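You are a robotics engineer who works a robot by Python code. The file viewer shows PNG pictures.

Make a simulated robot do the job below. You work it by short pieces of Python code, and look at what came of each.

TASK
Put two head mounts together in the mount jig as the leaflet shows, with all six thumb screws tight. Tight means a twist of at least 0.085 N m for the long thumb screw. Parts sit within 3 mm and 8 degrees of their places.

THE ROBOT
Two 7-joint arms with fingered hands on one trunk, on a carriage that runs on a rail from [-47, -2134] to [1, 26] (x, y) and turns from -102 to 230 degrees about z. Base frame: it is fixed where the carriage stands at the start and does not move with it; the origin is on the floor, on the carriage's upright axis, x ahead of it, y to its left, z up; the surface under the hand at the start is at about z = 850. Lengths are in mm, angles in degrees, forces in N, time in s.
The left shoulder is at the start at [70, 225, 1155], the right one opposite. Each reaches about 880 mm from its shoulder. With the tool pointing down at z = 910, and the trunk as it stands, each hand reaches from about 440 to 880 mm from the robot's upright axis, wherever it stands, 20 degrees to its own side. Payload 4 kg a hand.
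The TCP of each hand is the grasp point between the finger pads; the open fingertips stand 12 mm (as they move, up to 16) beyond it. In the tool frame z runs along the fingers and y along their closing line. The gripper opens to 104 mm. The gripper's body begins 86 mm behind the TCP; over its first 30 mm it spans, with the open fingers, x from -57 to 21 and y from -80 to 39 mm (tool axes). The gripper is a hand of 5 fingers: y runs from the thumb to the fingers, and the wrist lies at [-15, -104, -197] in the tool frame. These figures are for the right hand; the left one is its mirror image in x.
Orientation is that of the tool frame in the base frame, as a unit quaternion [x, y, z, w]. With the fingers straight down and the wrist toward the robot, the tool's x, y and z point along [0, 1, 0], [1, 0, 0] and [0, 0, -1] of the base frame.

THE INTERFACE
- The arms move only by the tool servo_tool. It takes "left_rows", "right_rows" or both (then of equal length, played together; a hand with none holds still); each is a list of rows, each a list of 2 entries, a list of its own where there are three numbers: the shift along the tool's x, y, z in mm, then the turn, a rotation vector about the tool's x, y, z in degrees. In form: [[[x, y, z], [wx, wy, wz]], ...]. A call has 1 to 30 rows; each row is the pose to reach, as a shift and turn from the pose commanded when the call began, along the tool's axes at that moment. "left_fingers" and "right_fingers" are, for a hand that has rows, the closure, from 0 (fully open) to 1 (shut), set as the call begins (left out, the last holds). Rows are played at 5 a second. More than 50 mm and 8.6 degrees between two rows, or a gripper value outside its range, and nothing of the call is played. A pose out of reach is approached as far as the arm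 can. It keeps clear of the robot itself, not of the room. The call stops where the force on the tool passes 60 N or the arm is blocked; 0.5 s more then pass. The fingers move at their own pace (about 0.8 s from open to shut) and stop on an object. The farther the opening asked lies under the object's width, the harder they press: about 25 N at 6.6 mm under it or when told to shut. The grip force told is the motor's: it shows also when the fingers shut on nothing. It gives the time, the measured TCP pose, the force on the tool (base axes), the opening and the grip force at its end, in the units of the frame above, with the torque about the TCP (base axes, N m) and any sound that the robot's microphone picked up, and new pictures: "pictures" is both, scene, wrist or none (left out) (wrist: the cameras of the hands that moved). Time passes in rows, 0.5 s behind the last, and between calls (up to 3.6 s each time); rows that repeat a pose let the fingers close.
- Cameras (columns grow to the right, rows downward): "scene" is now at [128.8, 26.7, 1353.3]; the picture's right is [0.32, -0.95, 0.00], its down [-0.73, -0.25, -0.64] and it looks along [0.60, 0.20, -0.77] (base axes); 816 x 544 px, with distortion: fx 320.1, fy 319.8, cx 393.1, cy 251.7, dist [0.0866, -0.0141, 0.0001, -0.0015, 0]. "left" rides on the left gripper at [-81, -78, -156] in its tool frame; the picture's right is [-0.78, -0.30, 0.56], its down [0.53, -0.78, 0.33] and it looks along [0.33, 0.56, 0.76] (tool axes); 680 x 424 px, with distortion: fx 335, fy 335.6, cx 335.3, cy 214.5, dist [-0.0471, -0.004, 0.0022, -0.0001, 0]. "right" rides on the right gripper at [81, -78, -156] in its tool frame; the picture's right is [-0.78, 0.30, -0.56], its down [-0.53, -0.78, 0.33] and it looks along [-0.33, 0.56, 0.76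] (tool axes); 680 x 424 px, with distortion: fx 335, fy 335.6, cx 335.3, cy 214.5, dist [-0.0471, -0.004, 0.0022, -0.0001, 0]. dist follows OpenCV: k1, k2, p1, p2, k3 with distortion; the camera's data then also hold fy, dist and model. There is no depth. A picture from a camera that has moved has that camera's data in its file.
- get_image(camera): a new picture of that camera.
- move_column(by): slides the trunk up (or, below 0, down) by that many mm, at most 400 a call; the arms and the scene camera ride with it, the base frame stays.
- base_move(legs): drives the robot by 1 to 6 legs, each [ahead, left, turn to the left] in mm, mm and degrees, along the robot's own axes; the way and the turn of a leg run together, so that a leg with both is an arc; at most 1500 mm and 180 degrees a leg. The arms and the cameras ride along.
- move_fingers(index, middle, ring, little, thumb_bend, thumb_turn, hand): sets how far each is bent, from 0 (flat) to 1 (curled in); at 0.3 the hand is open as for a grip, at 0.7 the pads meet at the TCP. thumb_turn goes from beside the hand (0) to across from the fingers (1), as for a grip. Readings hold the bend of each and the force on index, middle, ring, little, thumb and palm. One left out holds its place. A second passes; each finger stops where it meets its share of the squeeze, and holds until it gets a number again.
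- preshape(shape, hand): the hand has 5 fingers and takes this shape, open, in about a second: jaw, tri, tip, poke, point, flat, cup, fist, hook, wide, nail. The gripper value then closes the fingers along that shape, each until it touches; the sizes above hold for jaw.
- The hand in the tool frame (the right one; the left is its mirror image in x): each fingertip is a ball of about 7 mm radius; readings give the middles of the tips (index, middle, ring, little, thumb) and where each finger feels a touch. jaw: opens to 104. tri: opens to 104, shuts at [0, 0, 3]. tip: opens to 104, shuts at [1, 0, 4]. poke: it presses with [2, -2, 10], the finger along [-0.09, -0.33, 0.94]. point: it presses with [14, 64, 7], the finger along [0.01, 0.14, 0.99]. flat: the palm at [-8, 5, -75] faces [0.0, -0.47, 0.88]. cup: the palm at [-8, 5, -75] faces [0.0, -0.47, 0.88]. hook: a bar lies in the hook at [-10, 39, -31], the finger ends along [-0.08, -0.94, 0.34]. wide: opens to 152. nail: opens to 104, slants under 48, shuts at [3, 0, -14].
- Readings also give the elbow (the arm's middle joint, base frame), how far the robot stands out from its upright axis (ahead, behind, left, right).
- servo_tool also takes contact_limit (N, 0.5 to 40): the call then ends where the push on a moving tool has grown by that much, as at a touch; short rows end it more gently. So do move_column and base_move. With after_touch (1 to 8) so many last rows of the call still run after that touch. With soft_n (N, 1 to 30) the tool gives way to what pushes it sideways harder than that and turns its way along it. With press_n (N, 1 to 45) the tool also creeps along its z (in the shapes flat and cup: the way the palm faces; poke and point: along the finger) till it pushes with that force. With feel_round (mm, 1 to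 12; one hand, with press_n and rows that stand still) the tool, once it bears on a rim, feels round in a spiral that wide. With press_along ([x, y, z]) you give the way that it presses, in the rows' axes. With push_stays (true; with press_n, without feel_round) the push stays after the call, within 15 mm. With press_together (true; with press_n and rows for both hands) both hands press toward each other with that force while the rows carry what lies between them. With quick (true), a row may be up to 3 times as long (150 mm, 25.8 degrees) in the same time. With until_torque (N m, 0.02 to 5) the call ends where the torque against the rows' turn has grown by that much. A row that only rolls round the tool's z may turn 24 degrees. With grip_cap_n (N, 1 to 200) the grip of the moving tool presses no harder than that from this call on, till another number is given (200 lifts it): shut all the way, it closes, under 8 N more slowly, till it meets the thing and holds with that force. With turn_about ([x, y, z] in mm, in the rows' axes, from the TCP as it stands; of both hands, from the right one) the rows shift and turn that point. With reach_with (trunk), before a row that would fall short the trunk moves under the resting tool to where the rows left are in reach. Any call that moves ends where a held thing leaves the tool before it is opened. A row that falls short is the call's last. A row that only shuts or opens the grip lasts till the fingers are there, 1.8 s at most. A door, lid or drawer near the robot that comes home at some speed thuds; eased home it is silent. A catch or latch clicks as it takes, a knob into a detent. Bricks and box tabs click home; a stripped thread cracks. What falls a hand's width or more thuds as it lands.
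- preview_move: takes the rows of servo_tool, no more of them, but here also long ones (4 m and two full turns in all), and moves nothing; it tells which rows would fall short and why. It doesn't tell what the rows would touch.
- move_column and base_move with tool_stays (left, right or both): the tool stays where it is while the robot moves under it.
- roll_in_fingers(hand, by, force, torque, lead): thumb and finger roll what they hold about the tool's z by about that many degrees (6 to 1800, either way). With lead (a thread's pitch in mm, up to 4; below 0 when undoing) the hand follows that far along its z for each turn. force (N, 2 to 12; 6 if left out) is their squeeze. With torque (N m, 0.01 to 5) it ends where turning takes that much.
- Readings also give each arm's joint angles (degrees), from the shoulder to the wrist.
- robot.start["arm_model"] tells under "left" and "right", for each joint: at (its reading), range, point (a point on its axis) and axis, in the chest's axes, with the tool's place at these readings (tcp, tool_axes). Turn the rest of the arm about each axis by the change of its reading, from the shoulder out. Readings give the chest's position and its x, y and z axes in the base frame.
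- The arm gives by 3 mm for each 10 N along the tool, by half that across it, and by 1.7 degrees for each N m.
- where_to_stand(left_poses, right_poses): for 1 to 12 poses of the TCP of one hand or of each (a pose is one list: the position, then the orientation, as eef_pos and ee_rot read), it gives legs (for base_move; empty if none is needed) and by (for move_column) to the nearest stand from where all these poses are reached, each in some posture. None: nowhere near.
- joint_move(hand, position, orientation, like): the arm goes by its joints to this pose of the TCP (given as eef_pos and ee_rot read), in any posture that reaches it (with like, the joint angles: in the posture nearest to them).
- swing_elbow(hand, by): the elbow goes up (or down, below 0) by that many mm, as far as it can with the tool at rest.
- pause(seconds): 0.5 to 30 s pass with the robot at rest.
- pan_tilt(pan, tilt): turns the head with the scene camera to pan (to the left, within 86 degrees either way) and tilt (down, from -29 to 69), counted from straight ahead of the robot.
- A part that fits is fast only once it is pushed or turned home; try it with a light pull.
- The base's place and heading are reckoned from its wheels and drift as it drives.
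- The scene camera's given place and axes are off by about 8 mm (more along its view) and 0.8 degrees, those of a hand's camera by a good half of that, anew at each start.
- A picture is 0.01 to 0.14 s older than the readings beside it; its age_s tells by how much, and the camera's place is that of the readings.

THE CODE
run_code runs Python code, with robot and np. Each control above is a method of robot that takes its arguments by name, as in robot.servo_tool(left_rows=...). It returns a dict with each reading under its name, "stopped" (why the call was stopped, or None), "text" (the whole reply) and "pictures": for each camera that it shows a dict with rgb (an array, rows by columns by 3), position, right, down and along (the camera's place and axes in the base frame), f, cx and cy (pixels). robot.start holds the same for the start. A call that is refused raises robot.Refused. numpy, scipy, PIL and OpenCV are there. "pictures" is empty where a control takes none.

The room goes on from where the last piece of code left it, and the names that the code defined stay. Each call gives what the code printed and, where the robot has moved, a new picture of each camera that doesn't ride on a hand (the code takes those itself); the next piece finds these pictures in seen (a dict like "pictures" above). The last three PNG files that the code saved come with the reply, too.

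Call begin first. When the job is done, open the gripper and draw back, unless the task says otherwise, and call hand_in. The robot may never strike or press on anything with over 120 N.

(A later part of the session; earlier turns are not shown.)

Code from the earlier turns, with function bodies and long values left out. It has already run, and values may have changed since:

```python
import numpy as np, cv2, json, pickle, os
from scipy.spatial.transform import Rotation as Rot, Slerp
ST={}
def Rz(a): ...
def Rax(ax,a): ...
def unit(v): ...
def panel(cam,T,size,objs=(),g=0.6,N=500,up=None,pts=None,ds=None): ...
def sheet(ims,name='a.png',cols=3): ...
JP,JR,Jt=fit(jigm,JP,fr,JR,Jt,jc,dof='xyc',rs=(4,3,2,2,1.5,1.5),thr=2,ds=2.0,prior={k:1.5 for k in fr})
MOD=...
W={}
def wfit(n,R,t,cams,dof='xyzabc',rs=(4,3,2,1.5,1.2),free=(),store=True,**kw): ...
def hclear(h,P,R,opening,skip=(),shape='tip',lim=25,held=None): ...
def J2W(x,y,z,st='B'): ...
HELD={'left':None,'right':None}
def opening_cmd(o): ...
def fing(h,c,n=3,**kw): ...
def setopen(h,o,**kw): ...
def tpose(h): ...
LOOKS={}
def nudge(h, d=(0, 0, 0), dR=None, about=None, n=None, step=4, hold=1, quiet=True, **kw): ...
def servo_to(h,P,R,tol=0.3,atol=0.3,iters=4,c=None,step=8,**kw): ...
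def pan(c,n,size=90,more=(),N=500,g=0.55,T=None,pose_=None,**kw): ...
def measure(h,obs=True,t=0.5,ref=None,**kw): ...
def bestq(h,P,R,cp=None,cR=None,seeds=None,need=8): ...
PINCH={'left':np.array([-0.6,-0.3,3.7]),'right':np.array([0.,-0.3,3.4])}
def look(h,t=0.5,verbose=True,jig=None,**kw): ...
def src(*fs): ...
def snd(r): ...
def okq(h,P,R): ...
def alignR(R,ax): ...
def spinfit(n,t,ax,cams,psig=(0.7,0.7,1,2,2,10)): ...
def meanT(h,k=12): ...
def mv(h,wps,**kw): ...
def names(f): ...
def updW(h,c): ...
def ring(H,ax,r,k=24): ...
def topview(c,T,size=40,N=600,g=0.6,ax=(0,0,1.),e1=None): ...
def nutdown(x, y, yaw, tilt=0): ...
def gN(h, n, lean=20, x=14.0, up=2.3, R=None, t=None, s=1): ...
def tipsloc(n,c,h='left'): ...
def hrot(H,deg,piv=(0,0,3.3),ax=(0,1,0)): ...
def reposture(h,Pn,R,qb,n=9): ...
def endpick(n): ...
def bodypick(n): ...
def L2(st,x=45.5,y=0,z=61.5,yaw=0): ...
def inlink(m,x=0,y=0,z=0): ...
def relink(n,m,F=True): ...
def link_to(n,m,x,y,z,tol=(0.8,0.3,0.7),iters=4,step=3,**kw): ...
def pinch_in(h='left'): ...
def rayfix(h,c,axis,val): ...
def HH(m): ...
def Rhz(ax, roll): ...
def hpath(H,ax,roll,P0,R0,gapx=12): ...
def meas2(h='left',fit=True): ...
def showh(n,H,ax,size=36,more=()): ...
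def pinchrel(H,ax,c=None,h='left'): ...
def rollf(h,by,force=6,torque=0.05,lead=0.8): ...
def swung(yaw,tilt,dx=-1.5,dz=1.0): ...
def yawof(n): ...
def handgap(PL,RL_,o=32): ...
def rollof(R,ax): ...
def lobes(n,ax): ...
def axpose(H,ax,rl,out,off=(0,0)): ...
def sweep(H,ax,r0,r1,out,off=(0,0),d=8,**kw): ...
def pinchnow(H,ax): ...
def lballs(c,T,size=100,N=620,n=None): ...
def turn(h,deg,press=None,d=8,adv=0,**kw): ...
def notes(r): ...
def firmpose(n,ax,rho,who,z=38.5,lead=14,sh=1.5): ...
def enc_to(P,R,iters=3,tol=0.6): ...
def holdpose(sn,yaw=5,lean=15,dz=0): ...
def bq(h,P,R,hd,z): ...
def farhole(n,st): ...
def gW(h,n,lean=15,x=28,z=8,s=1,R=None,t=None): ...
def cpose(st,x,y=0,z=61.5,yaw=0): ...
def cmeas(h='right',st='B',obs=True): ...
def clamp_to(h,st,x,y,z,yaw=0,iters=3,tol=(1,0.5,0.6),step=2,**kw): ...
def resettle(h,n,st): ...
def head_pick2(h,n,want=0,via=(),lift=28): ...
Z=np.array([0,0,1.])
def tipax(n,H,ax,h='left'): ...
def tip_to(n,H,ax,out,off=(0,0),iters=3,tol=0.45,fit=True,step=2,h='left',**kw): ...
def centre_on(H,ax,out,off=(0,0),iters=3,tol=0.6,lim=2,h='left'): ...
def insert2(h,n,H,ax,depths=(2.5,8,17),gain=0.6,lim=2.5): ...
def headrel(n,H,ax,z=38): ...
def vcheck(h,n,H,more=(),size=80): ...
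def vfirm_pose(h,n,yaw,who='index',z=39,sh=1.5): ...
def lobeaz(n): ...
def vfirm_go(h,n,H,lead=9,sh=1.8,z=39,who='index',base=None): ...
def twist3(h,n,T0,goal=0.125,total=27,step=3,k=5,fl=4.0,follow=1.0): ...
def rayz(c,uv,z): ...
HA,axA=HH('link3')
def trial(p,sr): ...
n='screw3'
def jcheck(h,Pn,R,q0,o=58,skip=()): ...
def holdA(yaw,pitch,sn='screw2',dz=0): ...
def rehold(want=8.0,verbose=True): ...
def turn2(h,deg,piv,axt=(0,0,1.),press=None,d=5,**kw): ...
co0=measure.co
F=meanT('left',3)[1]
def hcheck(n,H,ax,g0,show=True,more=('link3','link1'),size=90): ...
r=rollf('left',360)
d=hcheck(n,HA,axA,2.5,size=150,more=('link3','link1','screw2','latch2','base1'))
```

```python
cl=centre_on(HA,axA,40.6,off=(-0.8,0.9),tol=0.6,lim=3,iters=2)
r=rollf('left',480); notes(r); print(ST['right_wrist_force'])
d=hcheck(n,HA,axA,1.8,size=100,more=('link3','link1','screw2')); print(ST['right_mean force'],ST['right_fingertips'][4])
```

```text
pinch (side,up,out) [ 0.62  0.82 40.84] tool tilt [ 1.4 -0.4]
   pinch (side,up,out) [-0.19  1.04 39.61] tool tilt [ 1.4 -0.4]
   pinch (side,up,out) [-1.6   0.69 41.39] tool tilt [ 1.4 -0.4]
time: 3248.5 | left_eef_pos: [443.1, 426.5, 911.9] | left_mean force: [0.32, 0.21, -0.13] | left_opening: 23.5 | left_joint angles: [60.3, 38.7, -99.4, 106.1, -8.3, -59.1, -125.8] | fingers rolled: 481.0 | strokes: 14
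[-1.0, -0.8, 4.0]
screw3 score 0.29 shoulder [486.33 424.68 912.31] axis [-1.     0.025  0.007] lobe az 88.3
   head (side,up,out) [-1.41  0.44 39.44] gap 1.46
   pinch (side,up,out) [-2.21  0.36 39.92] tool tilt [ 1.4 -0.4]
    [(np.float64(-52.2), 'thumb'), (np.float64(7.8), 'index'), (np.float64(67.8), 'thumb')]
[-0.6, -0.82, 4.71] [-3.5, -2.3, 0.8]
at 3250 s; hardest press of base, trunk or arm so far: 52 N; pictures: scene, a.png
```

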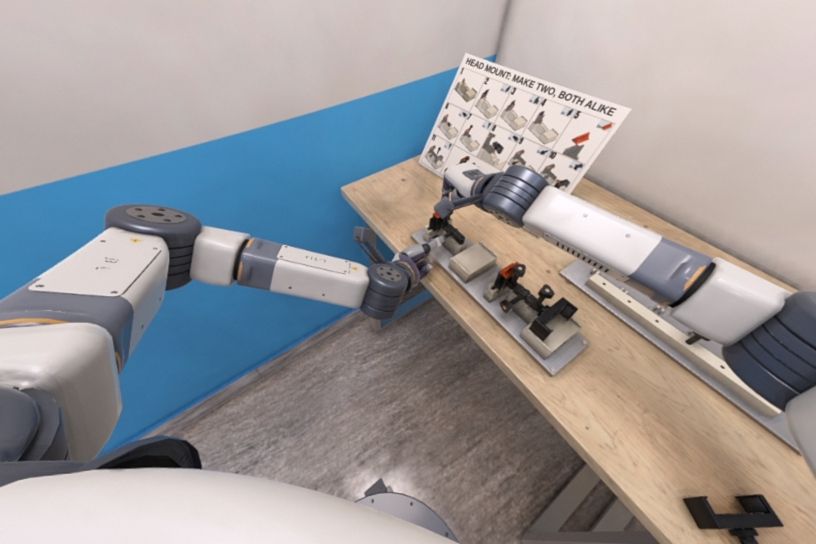

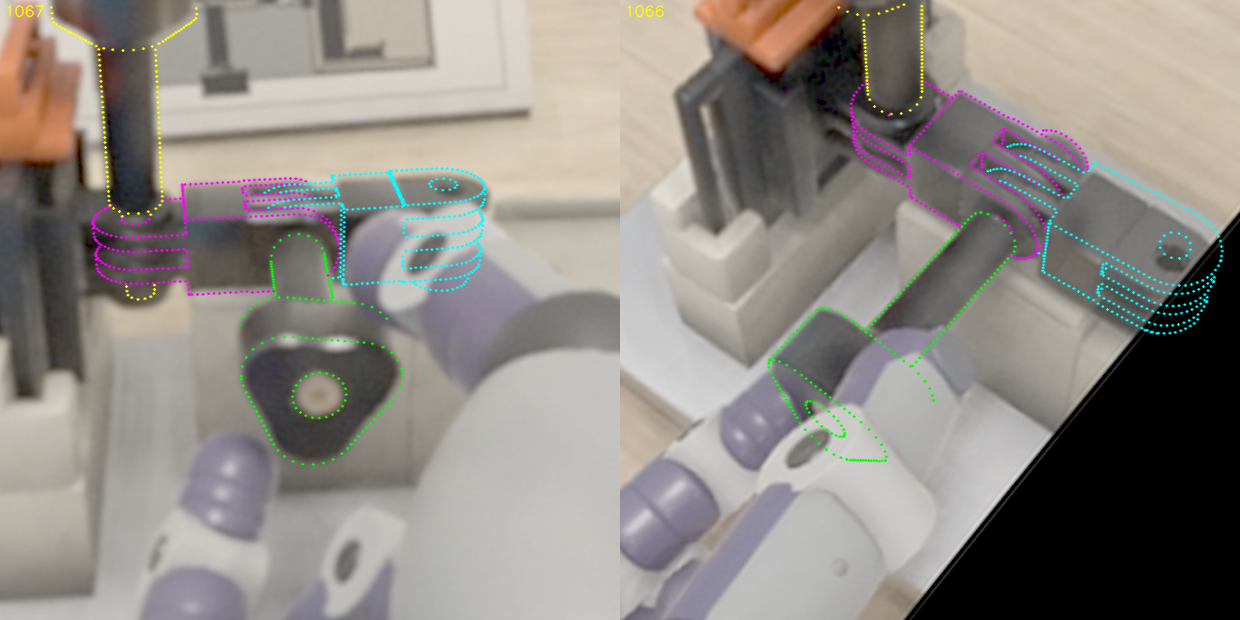

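```python
for yaw,lean in ((40,15),(50,15),(60,15),(50,8),(60,8)):
    P,R=holdpose('screw2',yaw,lean); print(yaw,lean,okq('right',P,R),hclear('right',P,R,8,skip=('screw2',))[:2])
r=nudge('right',(0,0,16),step=3); snd(r)
fing('right',opening_cmd(14),5,grip_cap_n=10); fing('right',opening_cmd(1.0),6,grip_cap_n=10)
print(ST['right_fingertips'][0],ST['right_fingertips'][4],ST['right_opening'],ST['right_grip_force'])
```

```text
40 15 (34, [83, 11, -93, 73, 55, -55, 74]) [(14.4, 'index', 'latch2'), (22.5, 'index', 'base1')]
50 15 (35, [84, 12, -94, 71, 64, -49, 60]) [(14.1, 'index', 'latch2'), (22.2, 'index', 'base1')]
60 15 (35, [85, 12, -95, 67, 76, -44, 42]) [(13.9, 'index', 'latch2'), (22.0, 'index', 'base1')]
50 8 (32, [85, 9, -95, 70, 60, -54, 60]) [(14.0, 'index', 'latch2'), (22.1, 'index', 'base1')]
60 8 (33, [85, 10, -96, 68, 69, -49, 45]) [(13.8, 'index', 'latch2'), (21.9, 'index', 'base1')]
[2.4, 4.5, 3.7] [0.1, -6.5, 4.3] 0.0 9.7
at 3258 s; hardest press of base, trunk or arm so far: 52 N; pictures: scene
```

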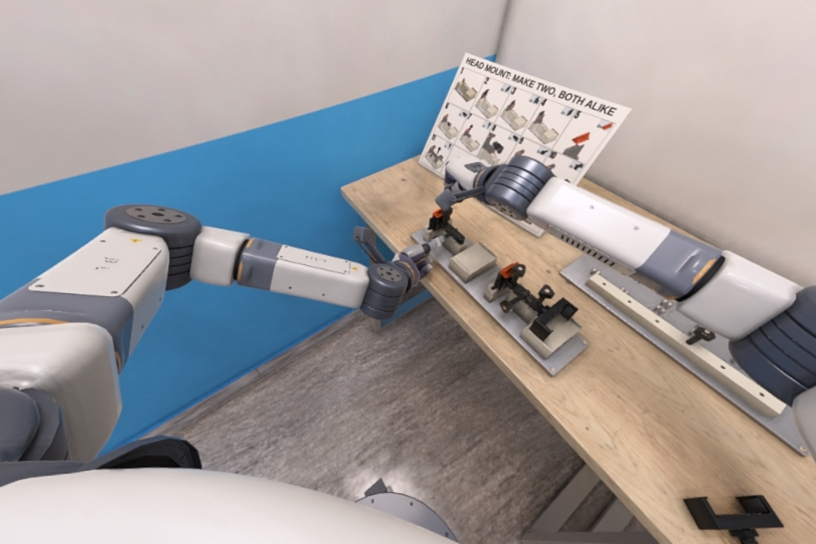

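```python
P,R=holdpose('screw2',60,10); lob=Rz(63)[:,0]
PH=W['screw2'][1]+[0,0,43.9+10+4]+lob*1.5-R@np.array([1.25,-1,4.0]); RH=R
p,R0=tpose('right'); print(p.round(1),PH.round(1))
mv('right',[(PH+[0,0,6],RH)],step=5,astep=5)
c=servo_to('right',PH,RH,tol=0.9,atol=1,contact_limit=3,iters=2)
F0=meanT('right',3)[1]
r=nudge('right',(0,0,-10),step=0.7,contact_limit=5,hold=2); notes(r)
rehold(9); print(tpose('right')[0].round(1),ST['right_fingertips'][0],ST['right_fingertips'][4],ST['right_touch'])
d=hcheck(n,HA,axA,1.5,size=150,more=('link3','link1','screw2','latch2')); print(ST['right_mean force'])
```

```text
[496.8 456.6 987.6] [498.2 453.3 981.2]
  path: near [(9.2, 'thumb', 'screw2')] margin 33 q [75, 10, -76, 68, 59, -59, 38] 
   servo 1068 n 973 err [ 0.56  0.12 -5.27] 0.16
   servo 1069 n 961 err [-0.13 -0.59 -0.2 ] 0.16
t=3270.2 stop=stopped in row 16 (right hand): the force on the tool changed by as much as was asked | right p=[499.1, 454.4, 976.7] F=[0.2, -0.5, 0.3] T=[-0.03, -0.03, 0.01] open=0.0 grip=9.4 ff=[0.1, 0.0, 0.0, 0.0, 0.0, 0.0]
   hardest press of base, trunk or arm so far: 52 N
   !! ["stopped in row 16 (right hand): the force on the tool changed by as much as was asked; the commanded pose now lies on the row's line, as far along as the tool got"]
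   hold [-0.6 -1.1  4.7] [-2.7, -4.3, 3.3]
[498.  453.  974.6] [8.3, 0.0, 3.0] [-2.7, -4.3, 3.3] [None, None, None, None, [-5.4, -7.9, 8.9]]
screw3 score 0.29 shoulder [486.6  424.98 912.19] axis [-1.     0.021  0.023] lobe az 87.8
   head (side,up,out) [-1.58  0.94 39.16] gap 1.19
   pinch (side,up,out) [-2.15  0.28 39.75] tool tilt [ 1.4 -0.4]
    [(np.float64(-53.9), 'thumb'), (np.float64(6.2), 'index'), (np.float64(66.1), 'thumb')]
[-0.49, 1.07, 4.73]
at 3281 s; hardest press of base, trunk or arm so far: 52 N; pictures: scene, a.png
```

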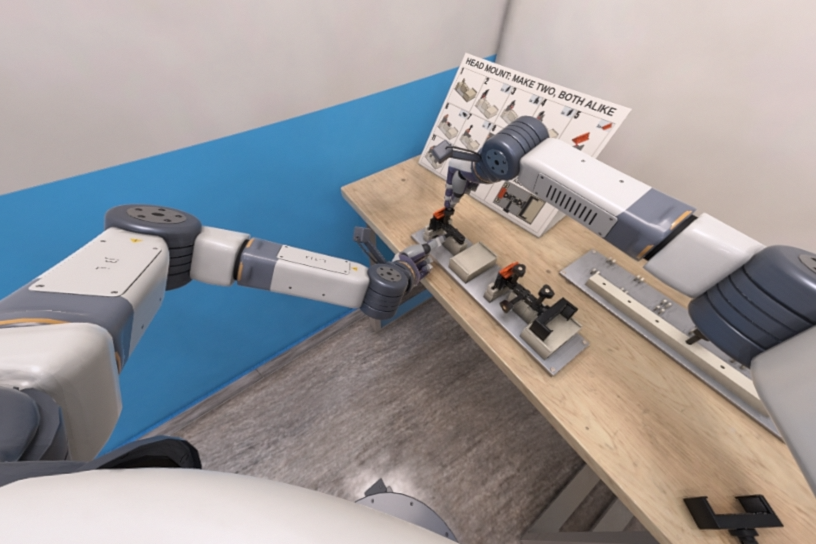

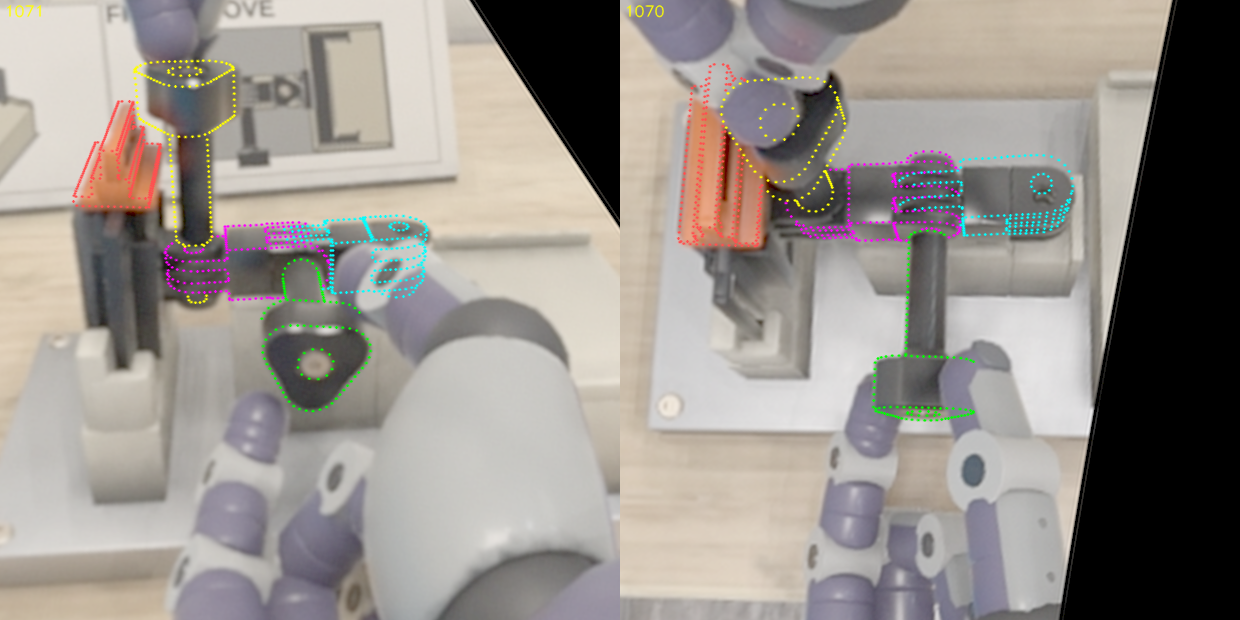

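```python
rehold(8.5); print(tpose('right')[0].round(1),ST['right_fingertips'][0],ST['right_fingertips'][4],ST['right_touch'],ST['right_finger forces'])
print(meanT('right',3)[1]-F0)
cl=centre_on(HA,axA,39.3,off=(-1.4,0.7),tol=0.9,lim=3,iters=1)
r=rollf('left',540); notes(r); print(ST['right_wrist_force'])
d=hcheck(n,HA,axA,0.8,size=120,more=('link3','link1','screw2','latch2')); print(ST['right_mean force'])
```

```text
hold [-1.2  0.4  8.9] [-7.3, -0.4, 1.1]
[499.2 455.6 973.4] [3.5, -1.4, 2.1] [-7.3, -0.4, 1.1] [None, None, None, None, [-2.7, -2.1, 5.0]] [0.1, 0.0, 0.1, 0.0, 19.3, 0.0]
[-0.633  0.133  9.233]
   pinch (side,up,out) [-1.73  0.76 40.21] tool tilt [ 1.3 -0.4]
time: 3305.2 | left_eef_pos: [443.6, 426.3, 912.0] | left_mean force: [-0.09, -0.16, 0.29] | left_opening: 25.4 | left_joint angles: [60.3, 38.7, -99.3, 106.1, -8.3, -59.2, -125.8] | fingers rolled: 212.0 | strokes: 5 | stopped: the twist at the wrist rose to the torque asked for
   !! ['stopped: the twist at the wrist rose to the torque asked for']
[-0.2, 0.0, 10.1]
screw3 score 0.31 shoulder [486.41 424.56 912.38] axis [-0.998  0.05   0.026] lobe az 87.3
   head (side,up,out) [-2.26  1.26 39.3 ] gap 1.38
   pinch (side,up,out) [-1.7   0.82 40.25] tool tilt [ 1.3 -0.4]
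    [(np.float64(-35.8), 'index'), (np.float64(24.2), 'thumb')]
[-0.67, -0.13, 9.57]
at 3307 s; hardest press of base, trunk or arm so far: 52 N; pictures: scene, a.png
```

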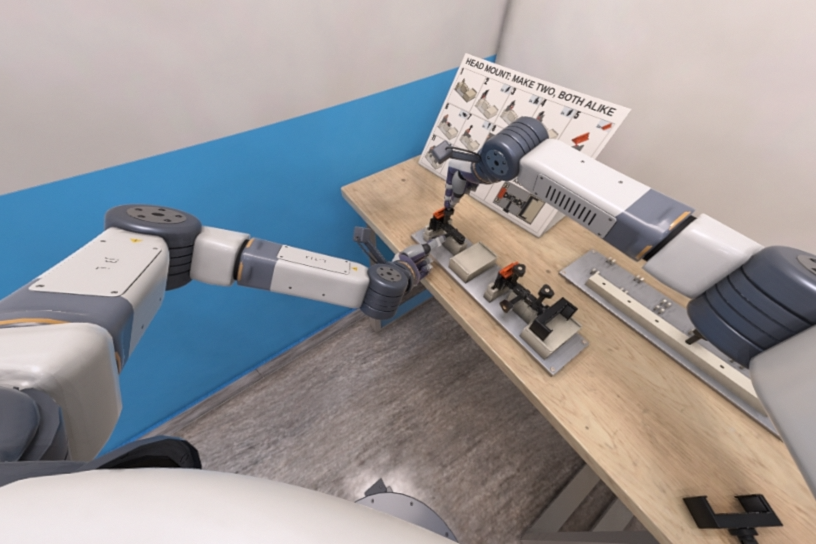

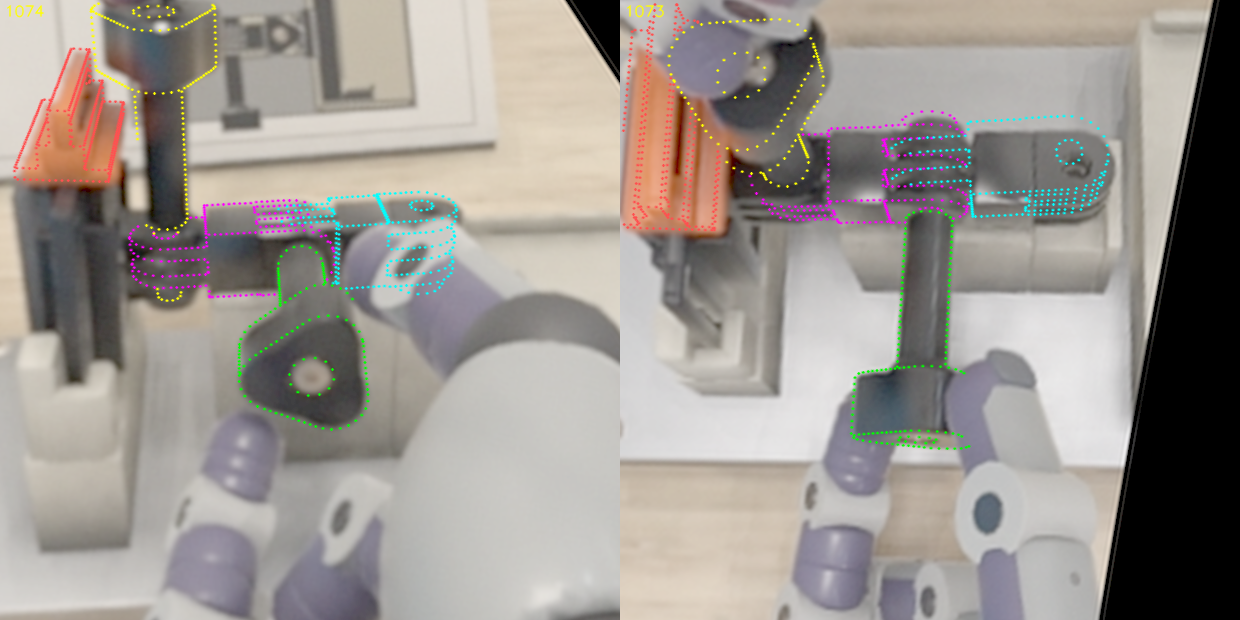

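```python
h='left'
r=fing(h,opening_cmd(30),5,grip_cap_n=10)
axs=W[n][0][:,2].copy(); axs=unit(axs*[1,1,0.3]); print(axs.round(3))
rho=[l for l in lobes(n,axs) if 0<l[0]<50][0]; print(rho)
GP,GR=firmpose(n,axs,rho[0],rho[1],z=38.5,lead=10,sh=1.6); print(okq(h,GP,GR),hclear(h,GP,GR,30,skip=(n,))[:2])
cl=look(h,verbose=False,jig=True); p,R=tpose(h); dR=GR@cl['tR'].T
r=nudge(h,(0,0,0),dR,about=p+R@PINCH[h],n=5,contact_limit=3); notes(r)
d=hcheck(n,HA,axA,1.3,show=False)
rho=[l for l in lobes(n,axs) if 0<l[0]<50][0]; GP,GR=firmpose(n,axs,rho[0],rho[1],z=38.5,lead=10,sh=1.6)
_,B=pinchrel(HA,axA,measure.c); off=B.T@(GP+GR@PINCH[h]-HA); print('want',off.round(2),'roll now',rollof(measure.c['tR'],axs).round(1),rho)
cl=centre_on(HA,axA,off[2],off=off[:2],tol=0.6,lim=3,iters=3)
print(ST['right_mean force'],ST['left_joint angles'])
sheet([pan(c,n,80,N=560,T=HA+axA*30,g=0.45) for c in (cl,look('right',verbose=False,jig=True))],'a.png',2)
```

```text
[-0.999  0.05   0.008]
(np.float64(24.2), 'thumb')
(38, [65, 44, -99, 106, 8, -38, -122]) [(14.6, 'index', 'jig'), (14.6, 'index2', 'jig')]
screw3 score 0.25 shoulder [486.78 424.68 912.32] axis [-0.999  0.044  0.026] lobe az 87.7
   head (side,up,out) [-2.13  1.19 38.94] gap 1.01
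   pinch (side,up,out) [-1.89  0.59 39.87] tool tilt [-3.5  0.4]
    [(np.float64(-36.8), 'index'), (np.float64(23.1), 'thumb')]
   pinch (side,up,out) [-1.89  0.59 39.87] tool tilt [-3.5  0.4]
want [-3.71  1.57 39.35] roll now 14.3 (np.float64(23.1), 'thumb')
   pinch (side,up,out) [-1.92  0.54 39.84] tool tilt [-3.5  0.4]
   pinch (side,up,out) [-3.35  1.2  38.33] tool tilt [-3.5  0.4]
[-0.42, 0.31, 9.85] [63.5, 44.3, -97.5, 105.4, 8.3, -38.3, -123.7]
at 3322 s; hardest press of base, trunk or arm so far: 52 N; pictures: scene, a.png
```

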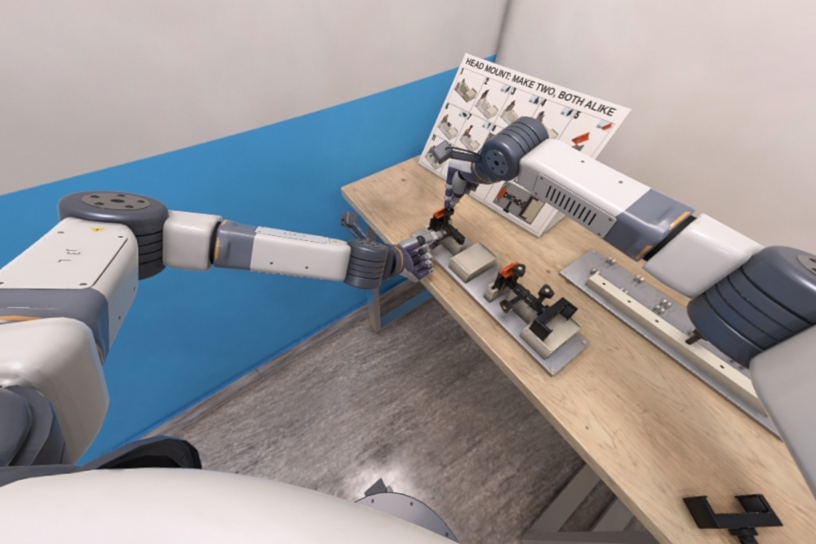

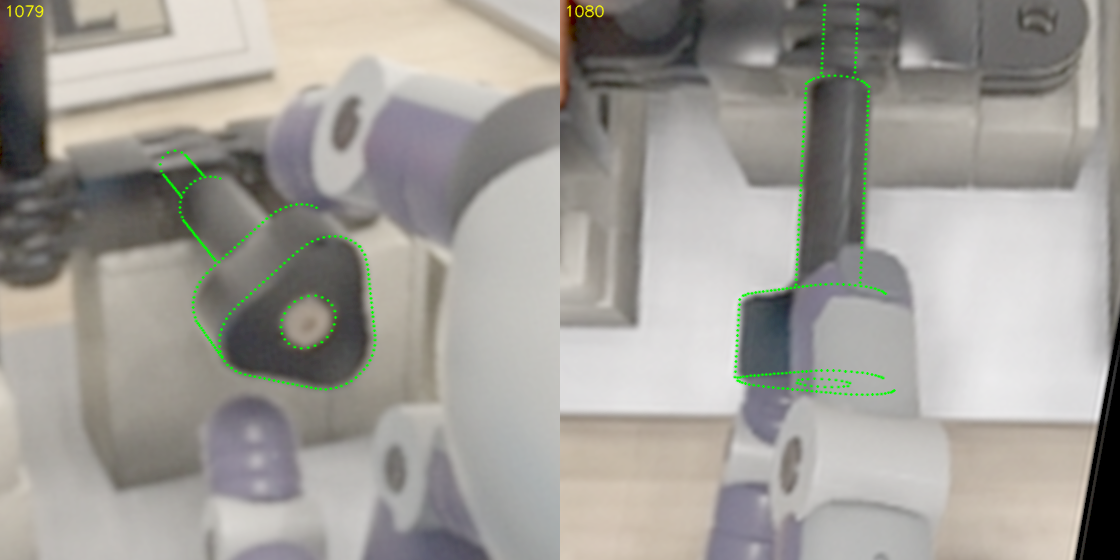

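```python
W[n]=(alignR(W[n][0],axs),W[n][1])
T0=meanT(h,12); print(T0[0].round(3),T0[1].round(2))
r=fing(h,opening_cmd(13),7,grip_cap_n=12); snd(r); print(ST[h+'_finger forces'],ST[h+'_opening'],ST[h+'_mean force'],[ST[h+'_fingertips'][i] for i in (0,4)])
if ST[h+'_opening']>15.5 and np.linalg.norm(ST[h+'_mean force'])<2.5:
    r=fing(h,opening_cmd(9.5),6,grip_cap_n=18); snd(r); print(ST[h+'_finger forces'],ST[h+'_opening'],ST[h+'_mean force'],[ST[h+'_fingertips'][i] for i in (0,4)])
    T,F,_=meanT(h,5); print((T-T0[0]).round(3),(F-T0[1]).round(2))
    tq,done=twist3(h,n,T0,goal=0.125,total=15)
print(ST['right_mean force'],rollof(tpose(h)[1],axs))
cl=look(h,verbose=False,jig=True); co=look('right',verbose=False,jig=True)
sheet([pan(c,n,110,more=('link3','link1'),N=560,T=HA+axA*20,g=0.45) for c in (cl,co)],'a.png',2)
```

```text
[ 0.017 -0.002 -0.008] [-0.02  0.14 -0.2 ]
[6.6, 0.1, 0.0, 0.0, 7.6, 0.0] 19.9 [0.25, -0.05, 0.78] [[-1.7, 15.4, 3.8], [0.1, -16.6, 2.6]]
[13.9, 0.1, 0.1, 0.0, 15.8, 0.1] 17.4 [0.08, -0.56, 0.8] [[-4.4, 14.8, 4.1], [-1.1, -15.8, 3.6]]
[-0.055  0.011 -0.01 ] [-0.1  -1.54  0.84]
   turned 3 torque 0.021 F [ 0.6 -0.2  1.5] ff [16.0, 16.0] open 16.9 tips [[0.0, 13.9, 3.0], [-1.0, -16.4, 2.8]]
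   turned 6 torque 0.069 F [ 0.7  0.8 -1.1] ff [16.7, 15.4] open 16.6 tips [[0.0, 13.9, 3.0], [-1.4, -16.4, 2.3]]
   turned 9 torque 0.150 F [ 2.2 -0.6  1.2] ff [15.0, 17.1] open 16.6 tips [[0.0, 13.9, 3.0], [-1.4, -16.4, 2.3]]
[-0.74, -0.16, 10.15] 22.904570764304907
at 3349 s; hardest press of base, trunk or arm so far: 52 N; pictures: scene, a.png
```

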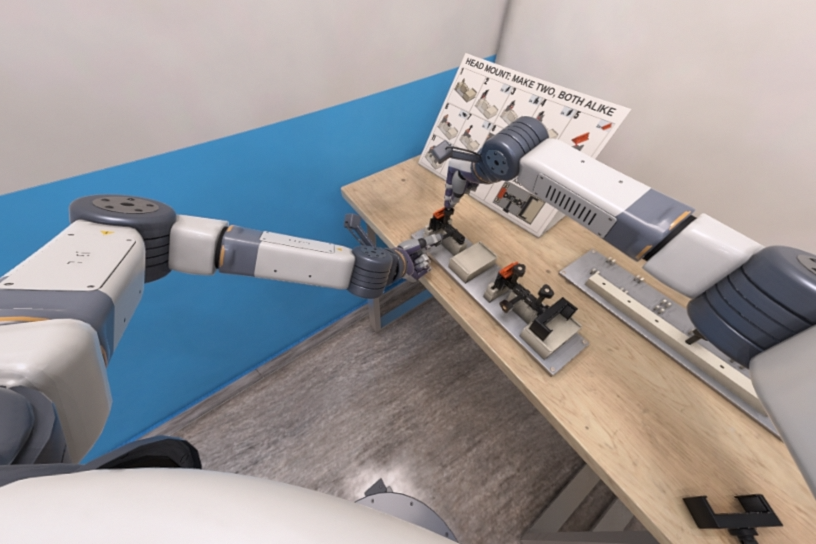

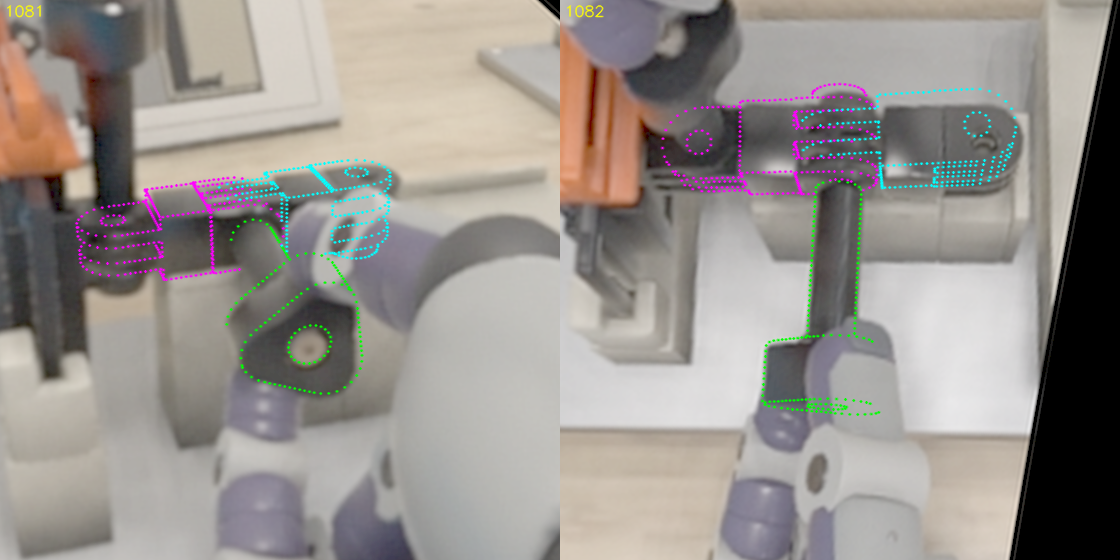

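```python
T,F,s=meanT(h,14); print('held %.3f'%((T-T0[0])@axs),(T-T0[0]).round(3),(F-T0[1]).round(2),s.round(3))
```

```text
held 0.141 [-0.14   0.015  0.015] [ 2.74 -0.33  1.57] [0.005 0.005 0.005]
at 3358 s; hardest press of base, trunk or arm so far: 52 N; pictures: scene
```

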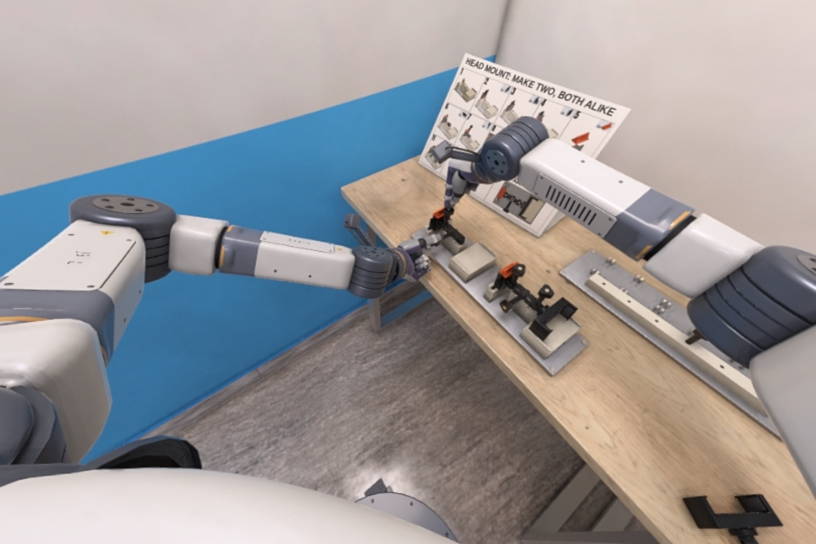

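```python
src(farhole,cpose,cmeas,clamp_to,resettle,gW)
P,R=tpose(h)
r=nudge(h,(0,0,0),Rax(axs,5),about=P+R@PINCH[h],n=2,hold=1); snd(r)
r=fing(h,opening_cmd(13),4,grip_cap_n=8)
T,F,s=meanT(h,4); print('left over %.3f'%((T-T0[0])@axs),(F-T0[1]).round(2),ST['left_finger forces'])
co=look('right',verbose=False,jig=True); cl=look('left',verbose=False,jig=True)
for m in ('link3','link1'): wfit(m,*W[m],[co,cl],psig=(1.5,1.5,0.3,1,1,4),rs=(4,3,2,1.2))
farhole('link1','A')
sheet([pan(c,'link1',100,more=('link3',),N=620,T=HA,g=0.45) for c in (cl,co)],'a.png',2)
```

```text
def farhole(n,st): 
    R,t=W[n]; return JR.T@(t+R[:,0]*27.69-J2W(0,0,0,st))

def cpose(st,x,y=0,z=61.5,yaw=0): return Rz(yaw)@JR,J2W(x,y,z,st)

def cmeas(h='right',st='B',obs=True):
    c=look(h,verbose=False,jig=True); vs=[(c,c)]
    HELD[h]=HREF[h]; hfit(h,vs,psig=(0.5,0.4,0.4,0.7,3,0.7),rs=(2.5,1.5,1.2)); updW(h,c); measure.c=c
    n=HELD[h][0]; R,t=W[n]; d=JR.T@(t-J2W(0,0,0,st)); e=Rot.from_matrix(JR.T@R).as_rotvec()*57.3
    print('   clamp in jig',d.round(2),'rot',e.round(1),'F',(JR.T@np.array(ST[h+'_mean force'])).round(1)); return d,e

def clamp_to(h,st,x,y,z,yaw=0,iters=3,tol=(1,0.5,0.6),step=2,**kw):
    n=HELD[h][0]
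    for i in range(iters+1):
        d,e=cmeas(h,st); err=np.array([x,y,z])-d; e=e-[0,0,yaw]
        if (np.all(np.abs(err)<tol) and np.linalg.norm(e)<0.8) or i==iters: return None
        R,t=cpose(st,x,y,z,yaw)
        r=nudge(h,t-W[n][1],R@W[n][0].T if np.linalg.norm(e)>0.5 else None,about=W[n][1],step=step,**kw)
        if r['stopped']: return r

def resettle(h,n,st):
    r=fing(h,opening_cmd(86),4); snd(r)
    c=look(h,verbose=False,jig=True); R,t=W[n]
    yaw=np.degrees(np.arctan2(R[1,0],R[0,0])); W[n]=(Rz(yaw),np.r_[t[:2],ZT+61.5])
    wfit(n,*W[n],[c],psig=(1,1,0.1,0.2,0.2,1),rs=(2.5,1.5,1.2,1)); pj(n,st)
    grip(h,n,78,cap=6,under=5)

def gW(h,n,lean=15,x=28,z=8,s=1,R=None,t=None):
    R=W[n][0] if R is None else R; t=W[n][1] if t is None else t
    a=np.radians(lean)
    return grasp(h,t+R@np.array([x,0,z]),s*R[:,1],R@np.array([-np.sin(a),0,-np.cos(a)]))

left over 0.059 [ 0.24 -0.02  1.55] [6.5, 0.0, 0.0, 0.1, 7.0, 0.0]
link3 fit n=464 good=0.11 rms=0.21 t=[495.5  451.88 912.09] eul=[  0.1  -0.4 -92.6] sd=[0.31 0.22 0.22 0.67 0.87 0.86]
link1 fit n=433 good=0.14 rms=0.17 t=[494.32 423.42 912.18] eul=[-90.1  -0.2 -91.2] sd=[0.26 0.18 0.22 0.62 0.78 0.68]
at 3366 s; hardest press of base, trunk or arm so far: 52 N; pictures: scene, a.png
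```

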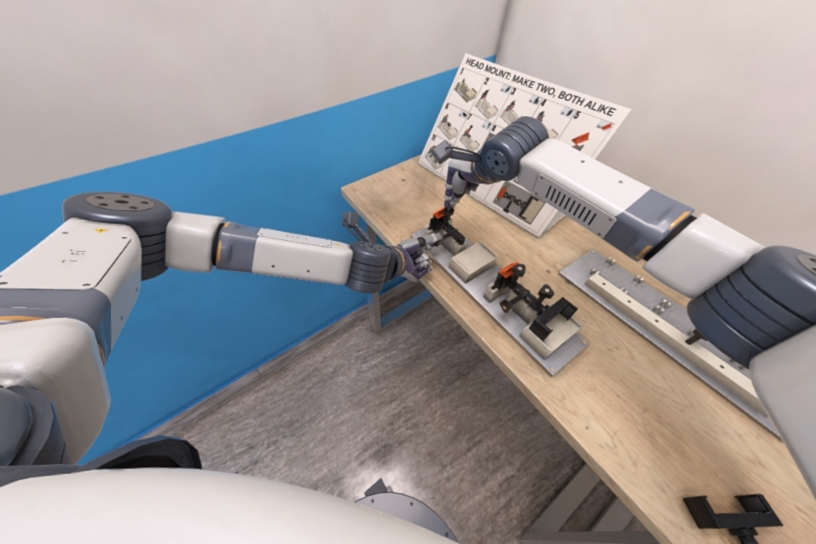

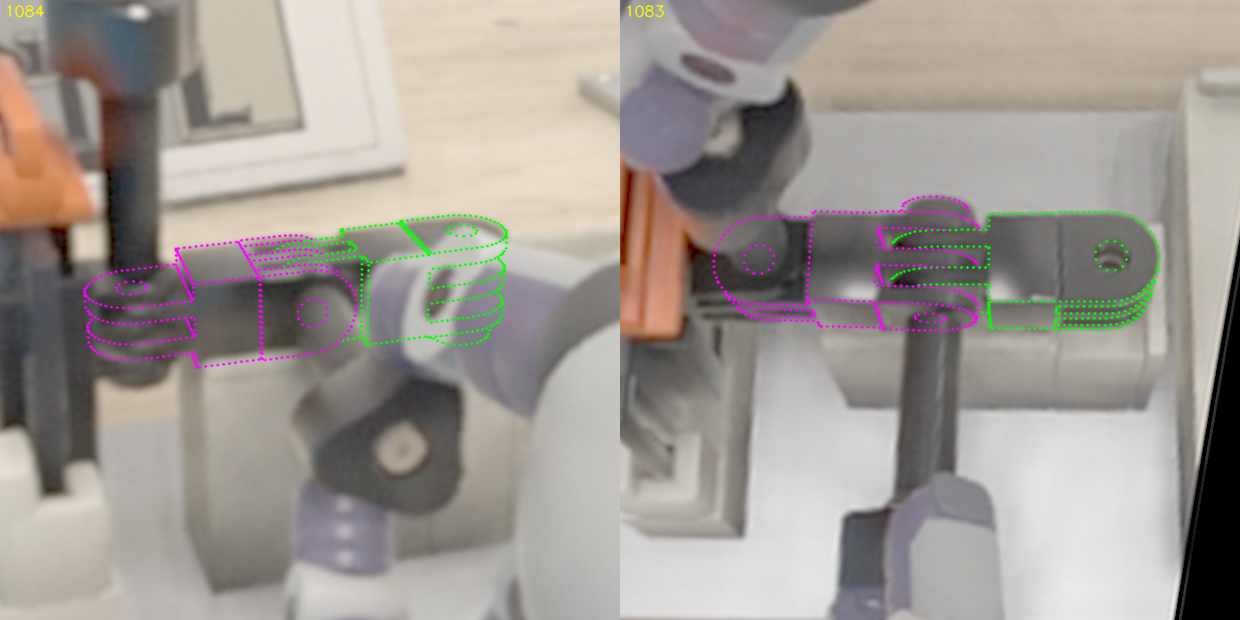

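```python
print(farhole('link1','A').round(2))
P,R=tpose(h)
r=nudge(h,(0,0,0),Rax(axs,3),about=P+R@PINCH[h],n=2,hold=1); snd(r)
r=fing(h,opening_cmd(32),6,grip_cap_n=10); snd(r); HELD[h]=None
T1=meanT(h,8); print('free again',(T1[0]-T0[0]).round(3))
r=nudge(h,axs*30,step=5,contact_limit=4); notes(r)
r=nudge('right',(0,0,8),step=1.0); snd(r)
r=nudge('right',(0,0,22),step=4); snd(r)
setopen('right',30)
co=look('right',verbose=False,jig=True); cl=look('left',verbose=False,jig=True)
for m in ('link3','link1'): wfit(m,*W[m],[co,cl],psig=(1.5,1.5,0.3,1,1,4),rs=(3,2,1.2))
spinfit('screw2',W['screw2'][1],Z,[co,cl]); spinfit('screw3',W['screw3'][1],axs,[co,cl])
print(farhole('link1','A').round(2))
sheet([pan(c,'link1',140,more=('link3','screw2','screw3','latch2','base1'),N=620,T=HA+[0,10,10],g=0.45) for c in (cl,co)],'a.png',2)
```

```text
[74.61 -0.14 61.74]
free again [-0.012 -0.011 -0.004]
link3 fit n=479 good=0.10 rms=0.23 t=[495.34 451.81 912.07] eul=[  0.2  -0.3 -92.6] sd=[0.33 0.22 0.24 0.75 0.93 0.77]
link1 fit n=445 good=0.16 rms=0.18 t=[494.   423.38 912.21] eul=[-89.8  -0.3 -90.8] sd=[0.21 0.18 0.22 0.57 0.77 0.58]
screw2 score 0.25 shoulder [495.09 451.98 919.5 ] axis [-0.009  0.     1.   ] lobe az 55.7
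screw3 score 0.39 shoulder [486.19 424.14 912.21] axis [-0.998  0.049 -0.039] lobe az 87.1
[74.66 -0.26 61.83]
at 3383 s; hardest press of base, trunk or arm so far: 52 N; pictures: scene, a.png
```

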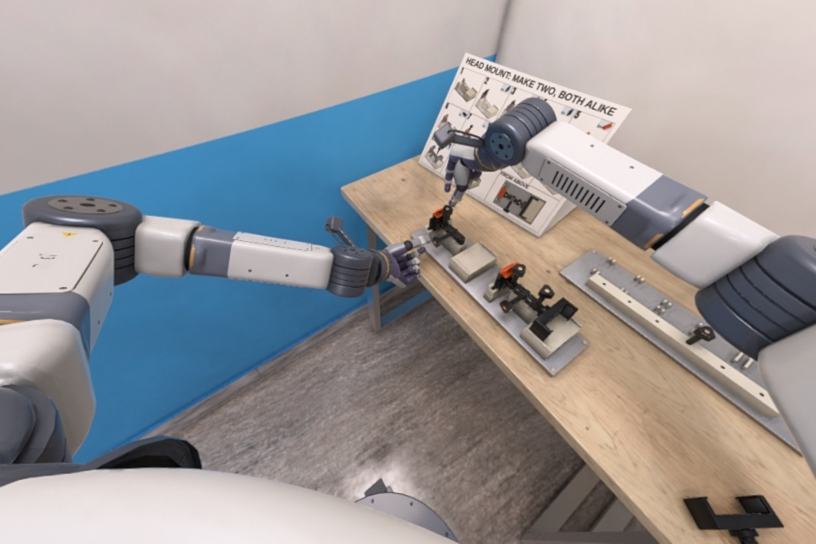

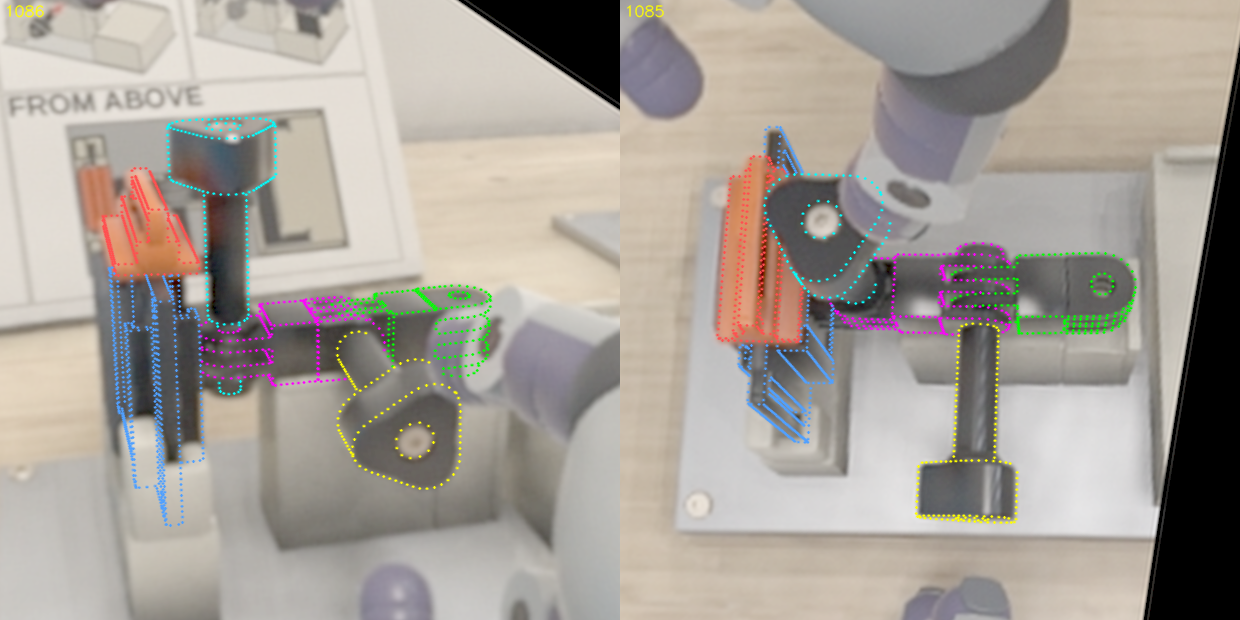

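```python
print(type(LOOKS), len(LOOKS))
L_=(lambda i:LOOKS[i]) if isinstance(LOOKS,dict) else (lambda i:[c for c in LOOKS if c['id']==i][0])
keep=W['screw2']
for ids in ((1030,),(1031,1032),(1033,1034),(1061,1062),(1070,1071),(1073,1074),(1083,1084),(1085,1086)):
    try: print(ids,end=' '); spinfit('screw2',keep[1],Z,[L_(i) for i in ids])
    except Exception as e: print('ERR',e)
W['screw2']=keep
T=keep[1]+[0,0,43.9]
sheet([topview(L_(i),T,44,N=400) for i in (1030,1032,1062,1070,1073,1085)],'a.png',3)
```

```text
<class 'dict'> 1040
(1030,) screw2 score 0.45 shoulder [495.04 451.86 919.61] axis [-0.01  -0.009  1.   ] lobe az 53.3
(1031, 1032) screw2 score 0.34 shoulder [494.83 451.9  919.84] axis [0.01  0.005 1.   ] lobe az 45.3
(1033, 1034) screw2 score 0.24 shoulder [494.69 452.04 919.28] axis [ 0.005 -0.012  1.   ] lobe az 62.8
(1061, 1062) screw2 score 0.2 shoulder [495.21 452.45 919.81] axis [ 0.016 -0.002  1.   ] lobe az 60.6
(1070, 1071) screw2 score 0.18 shoulder [495.4  451.51 920.04] axis [ 0.009 -0.044  0.999] lobe az 66.9
(1073, 1074) screw2 score 0.21 shoulder [495.22 451.52 919.83] axis [ 0.015 -0.04   0.999] lobe az 65.6
(1083, 1084) screw2 score 0.17 shoulder [495.1  451.55 919.82] axis [ 0.001 -0.016  1.   ] lobe az 56.1
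(1085, 1086) screw2 score 0.25 shoulder [494.86 452.12 919.47] axis [ 0.012 -0.     1.   ] lobe az 51.7
at 3383 s; hardest press of base, trunk or arm so far: 52 N; pictures: a.png
```

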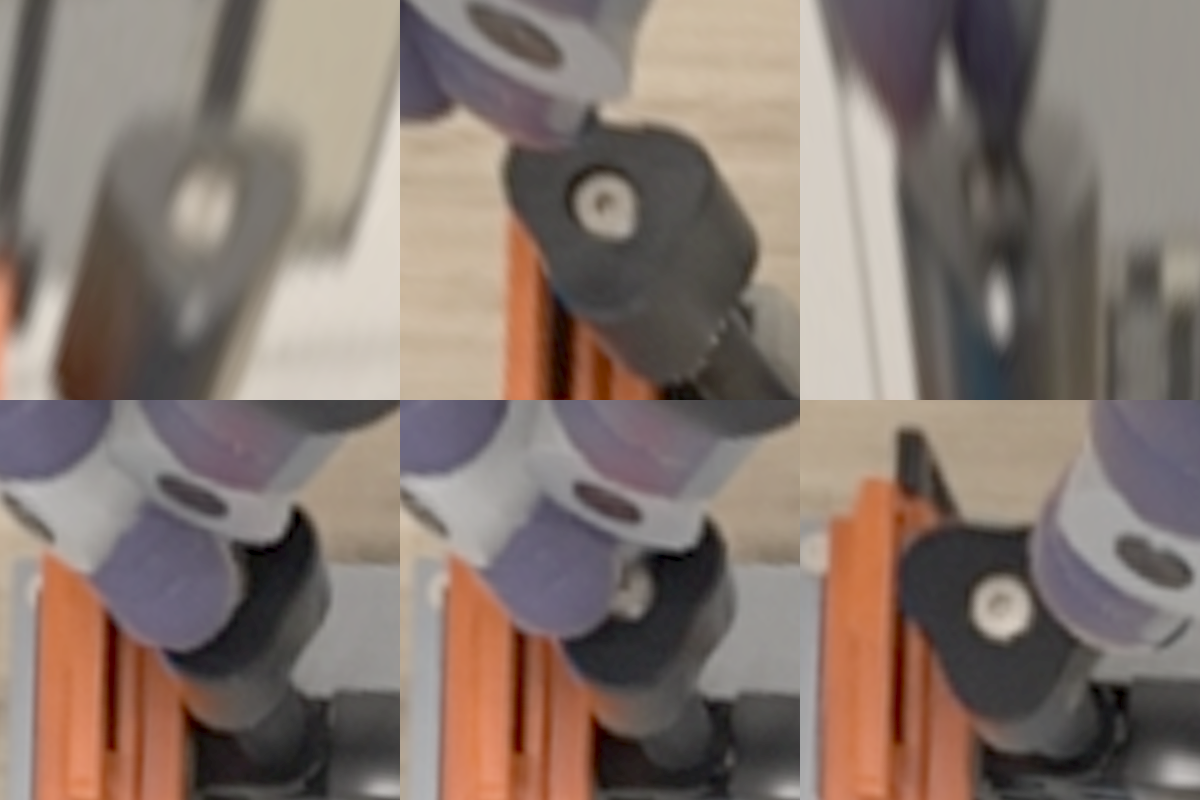

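```python
import linecache
ks=[k for k in linecache.cache if k.startswith('code')]
print(len(ks),ks[-3:])
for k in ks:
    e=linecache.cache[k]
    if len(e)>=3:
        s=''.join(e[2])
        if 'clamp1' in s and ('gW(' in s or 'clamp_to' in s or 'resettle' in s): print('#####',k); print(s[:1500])
print(Rot.from_matrix(W['clamp2'][0]).as_euler('xyz',degrees=True),W['clamp2'][1])
```

```text
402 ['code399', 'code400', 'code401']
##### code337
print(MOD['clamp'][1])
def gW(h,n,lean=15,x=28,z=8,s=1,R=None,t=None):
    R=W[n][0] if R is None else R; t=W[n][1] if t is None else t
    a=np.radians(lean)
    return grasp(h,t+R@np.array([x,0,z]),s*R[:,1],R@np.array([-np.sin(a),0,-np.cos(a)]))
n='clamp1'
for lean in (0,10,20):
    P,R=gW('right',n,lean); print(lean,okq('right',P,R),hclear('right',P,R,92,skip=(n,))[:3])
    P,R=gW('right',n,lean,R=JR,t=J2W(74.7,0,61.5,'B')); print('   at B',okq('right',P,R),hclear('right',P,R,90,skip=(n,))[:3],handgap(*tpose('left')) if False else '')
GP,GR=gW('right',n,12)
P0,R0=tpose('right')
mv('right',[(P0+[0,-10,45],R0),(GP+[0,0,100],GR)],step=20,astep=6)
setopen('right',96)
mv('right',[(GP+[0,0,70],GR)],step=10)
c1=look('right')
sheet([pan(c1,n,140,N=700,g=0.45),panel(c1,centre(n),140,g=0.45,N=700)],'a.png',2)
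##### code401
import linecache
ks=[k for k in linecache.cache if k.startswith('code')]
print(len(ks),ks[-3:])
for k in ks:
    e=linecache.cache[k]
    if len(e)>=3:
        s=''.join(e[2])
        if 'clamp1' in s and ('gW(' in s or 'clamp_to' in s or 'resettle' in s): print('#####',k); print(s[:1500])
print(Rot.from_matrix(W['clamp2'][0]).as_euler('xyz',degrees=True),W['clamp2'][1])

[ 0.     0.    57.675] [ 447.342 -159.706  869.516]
at 3383 s; hardest press of base, trunk or arm so far: 52 N; pictures: none, as the robot has not moved
```

```python
n='clamp2'; print(MOD['clamp'][1])
for s in (1,-1):
    for lean in (14,0,-10):
        P,R=gW('right',n,lean,x=26.5,s=s); a=bestq('right',P,R)[:1]
        P,R=gW('right',n,lean,x=26.5,s=s,R=JR,t=J2W(74.7,0,61.5,'A')); b=bestq('right',P,R)[:1]; hc=hclear('right',P,R,89,skip=(n,))[:2]
        P,R=gW('left',n,lean,x=26.5,s=s,R=JR,t=J2W(74.7,0,61.5,'A')); c_=bestq('left',P,R)[:1]; hl=hclear('left',P,R,89,skip=(n,))[:2]
        print('s',s,'lean',lean,'pick',a,'\n      place R',b,hc,'\n      place L',c_,hl)
```

```text
{'b0': 19.3, 'b1': 31.8, 'w': 39, 'h': 18.7, 'dr': 13.6, 'd0': 12.3, 'nr': 8, 'n0': 8.6, 'hr': 2.55, 'g': 4.6, 'r': 7.3, 'j1': 49.8, 'ji': 34, 'li': 31}
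s 1 lean 14 pick [(34, [44, 82, -70, 106, 115, -81, -93])] 
      place R [(27, [75, 12, -92, 86, 36, -88, 120])] [(16.4, 'index', 'jig'), (16.4, 'thumb', 'jig')] 
      place L [(46, [71, 23, -84, 91, 40, -64, 34])] [(16.5, 'thumb', 'jig'), (16.6, 'index', 'jig')]
s 1 lean 0 pick [(33, [42, 91, -72, 111, 119, -67, -107])] 
      place R [(23, [81, 4, -98, 74, 49, -92, 111])] [(16.3, 'index', 'jig'), (16.3, 'thumb', 'jig')] 
      place L [(49, [74, 26, -87, 87, 57, -52, 31])] [(16.5, 'thumb', 'jig'), (16.6, 'index', 'jig')]
s 1 lean -10 pick [(30, [45, 96, -79, 114, 125, -57, -119])] 
      place R [(20, [83, -3, -102, 63, 55, -95, 103])] [(16.2, 'index', 'jig'), (16.2, 'thumb', 'jig')] 
      place L [(51, [76, 28, -90, 83, 73, -44, 25])] [(13.0, 'little', 'screw2'), (16.5, 'index', 'jig')]
s -1 lean 14 pick [(7, [61, 74, -99, 137, 40, -108, 132])] 
      place R [(25, [73, 3, -70, 36, 104, -90, -118])] [(16.1, 'thumb', 'jig'), (16.2, 'index', 'jig')] 
      place L [] [(16.5, 'index', 'jig'), (16.5, 'thumb', 'jig')]
s -1 lean 0 pick [] 
      place R [] [(16.3, 'index', 'jig'), (16.3, 'thumb', 'jig')] 
      place L [] [(16.5, 'thumb', 'jig'), (16.6, 'index', 'jig')]
s -1 lean -10 pick [] 
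      place R [] [(14.6, 'little', 'screw2'), (16.4, 'index', 'jig')] 
      place L [] [(16.5, 'thumb', 'jig'), (16.6, 'index', 'jig')]
at 3383 s; hardest press of base, trunk or arm so far: 52 N; pictures: none, as the robot has not moved
```

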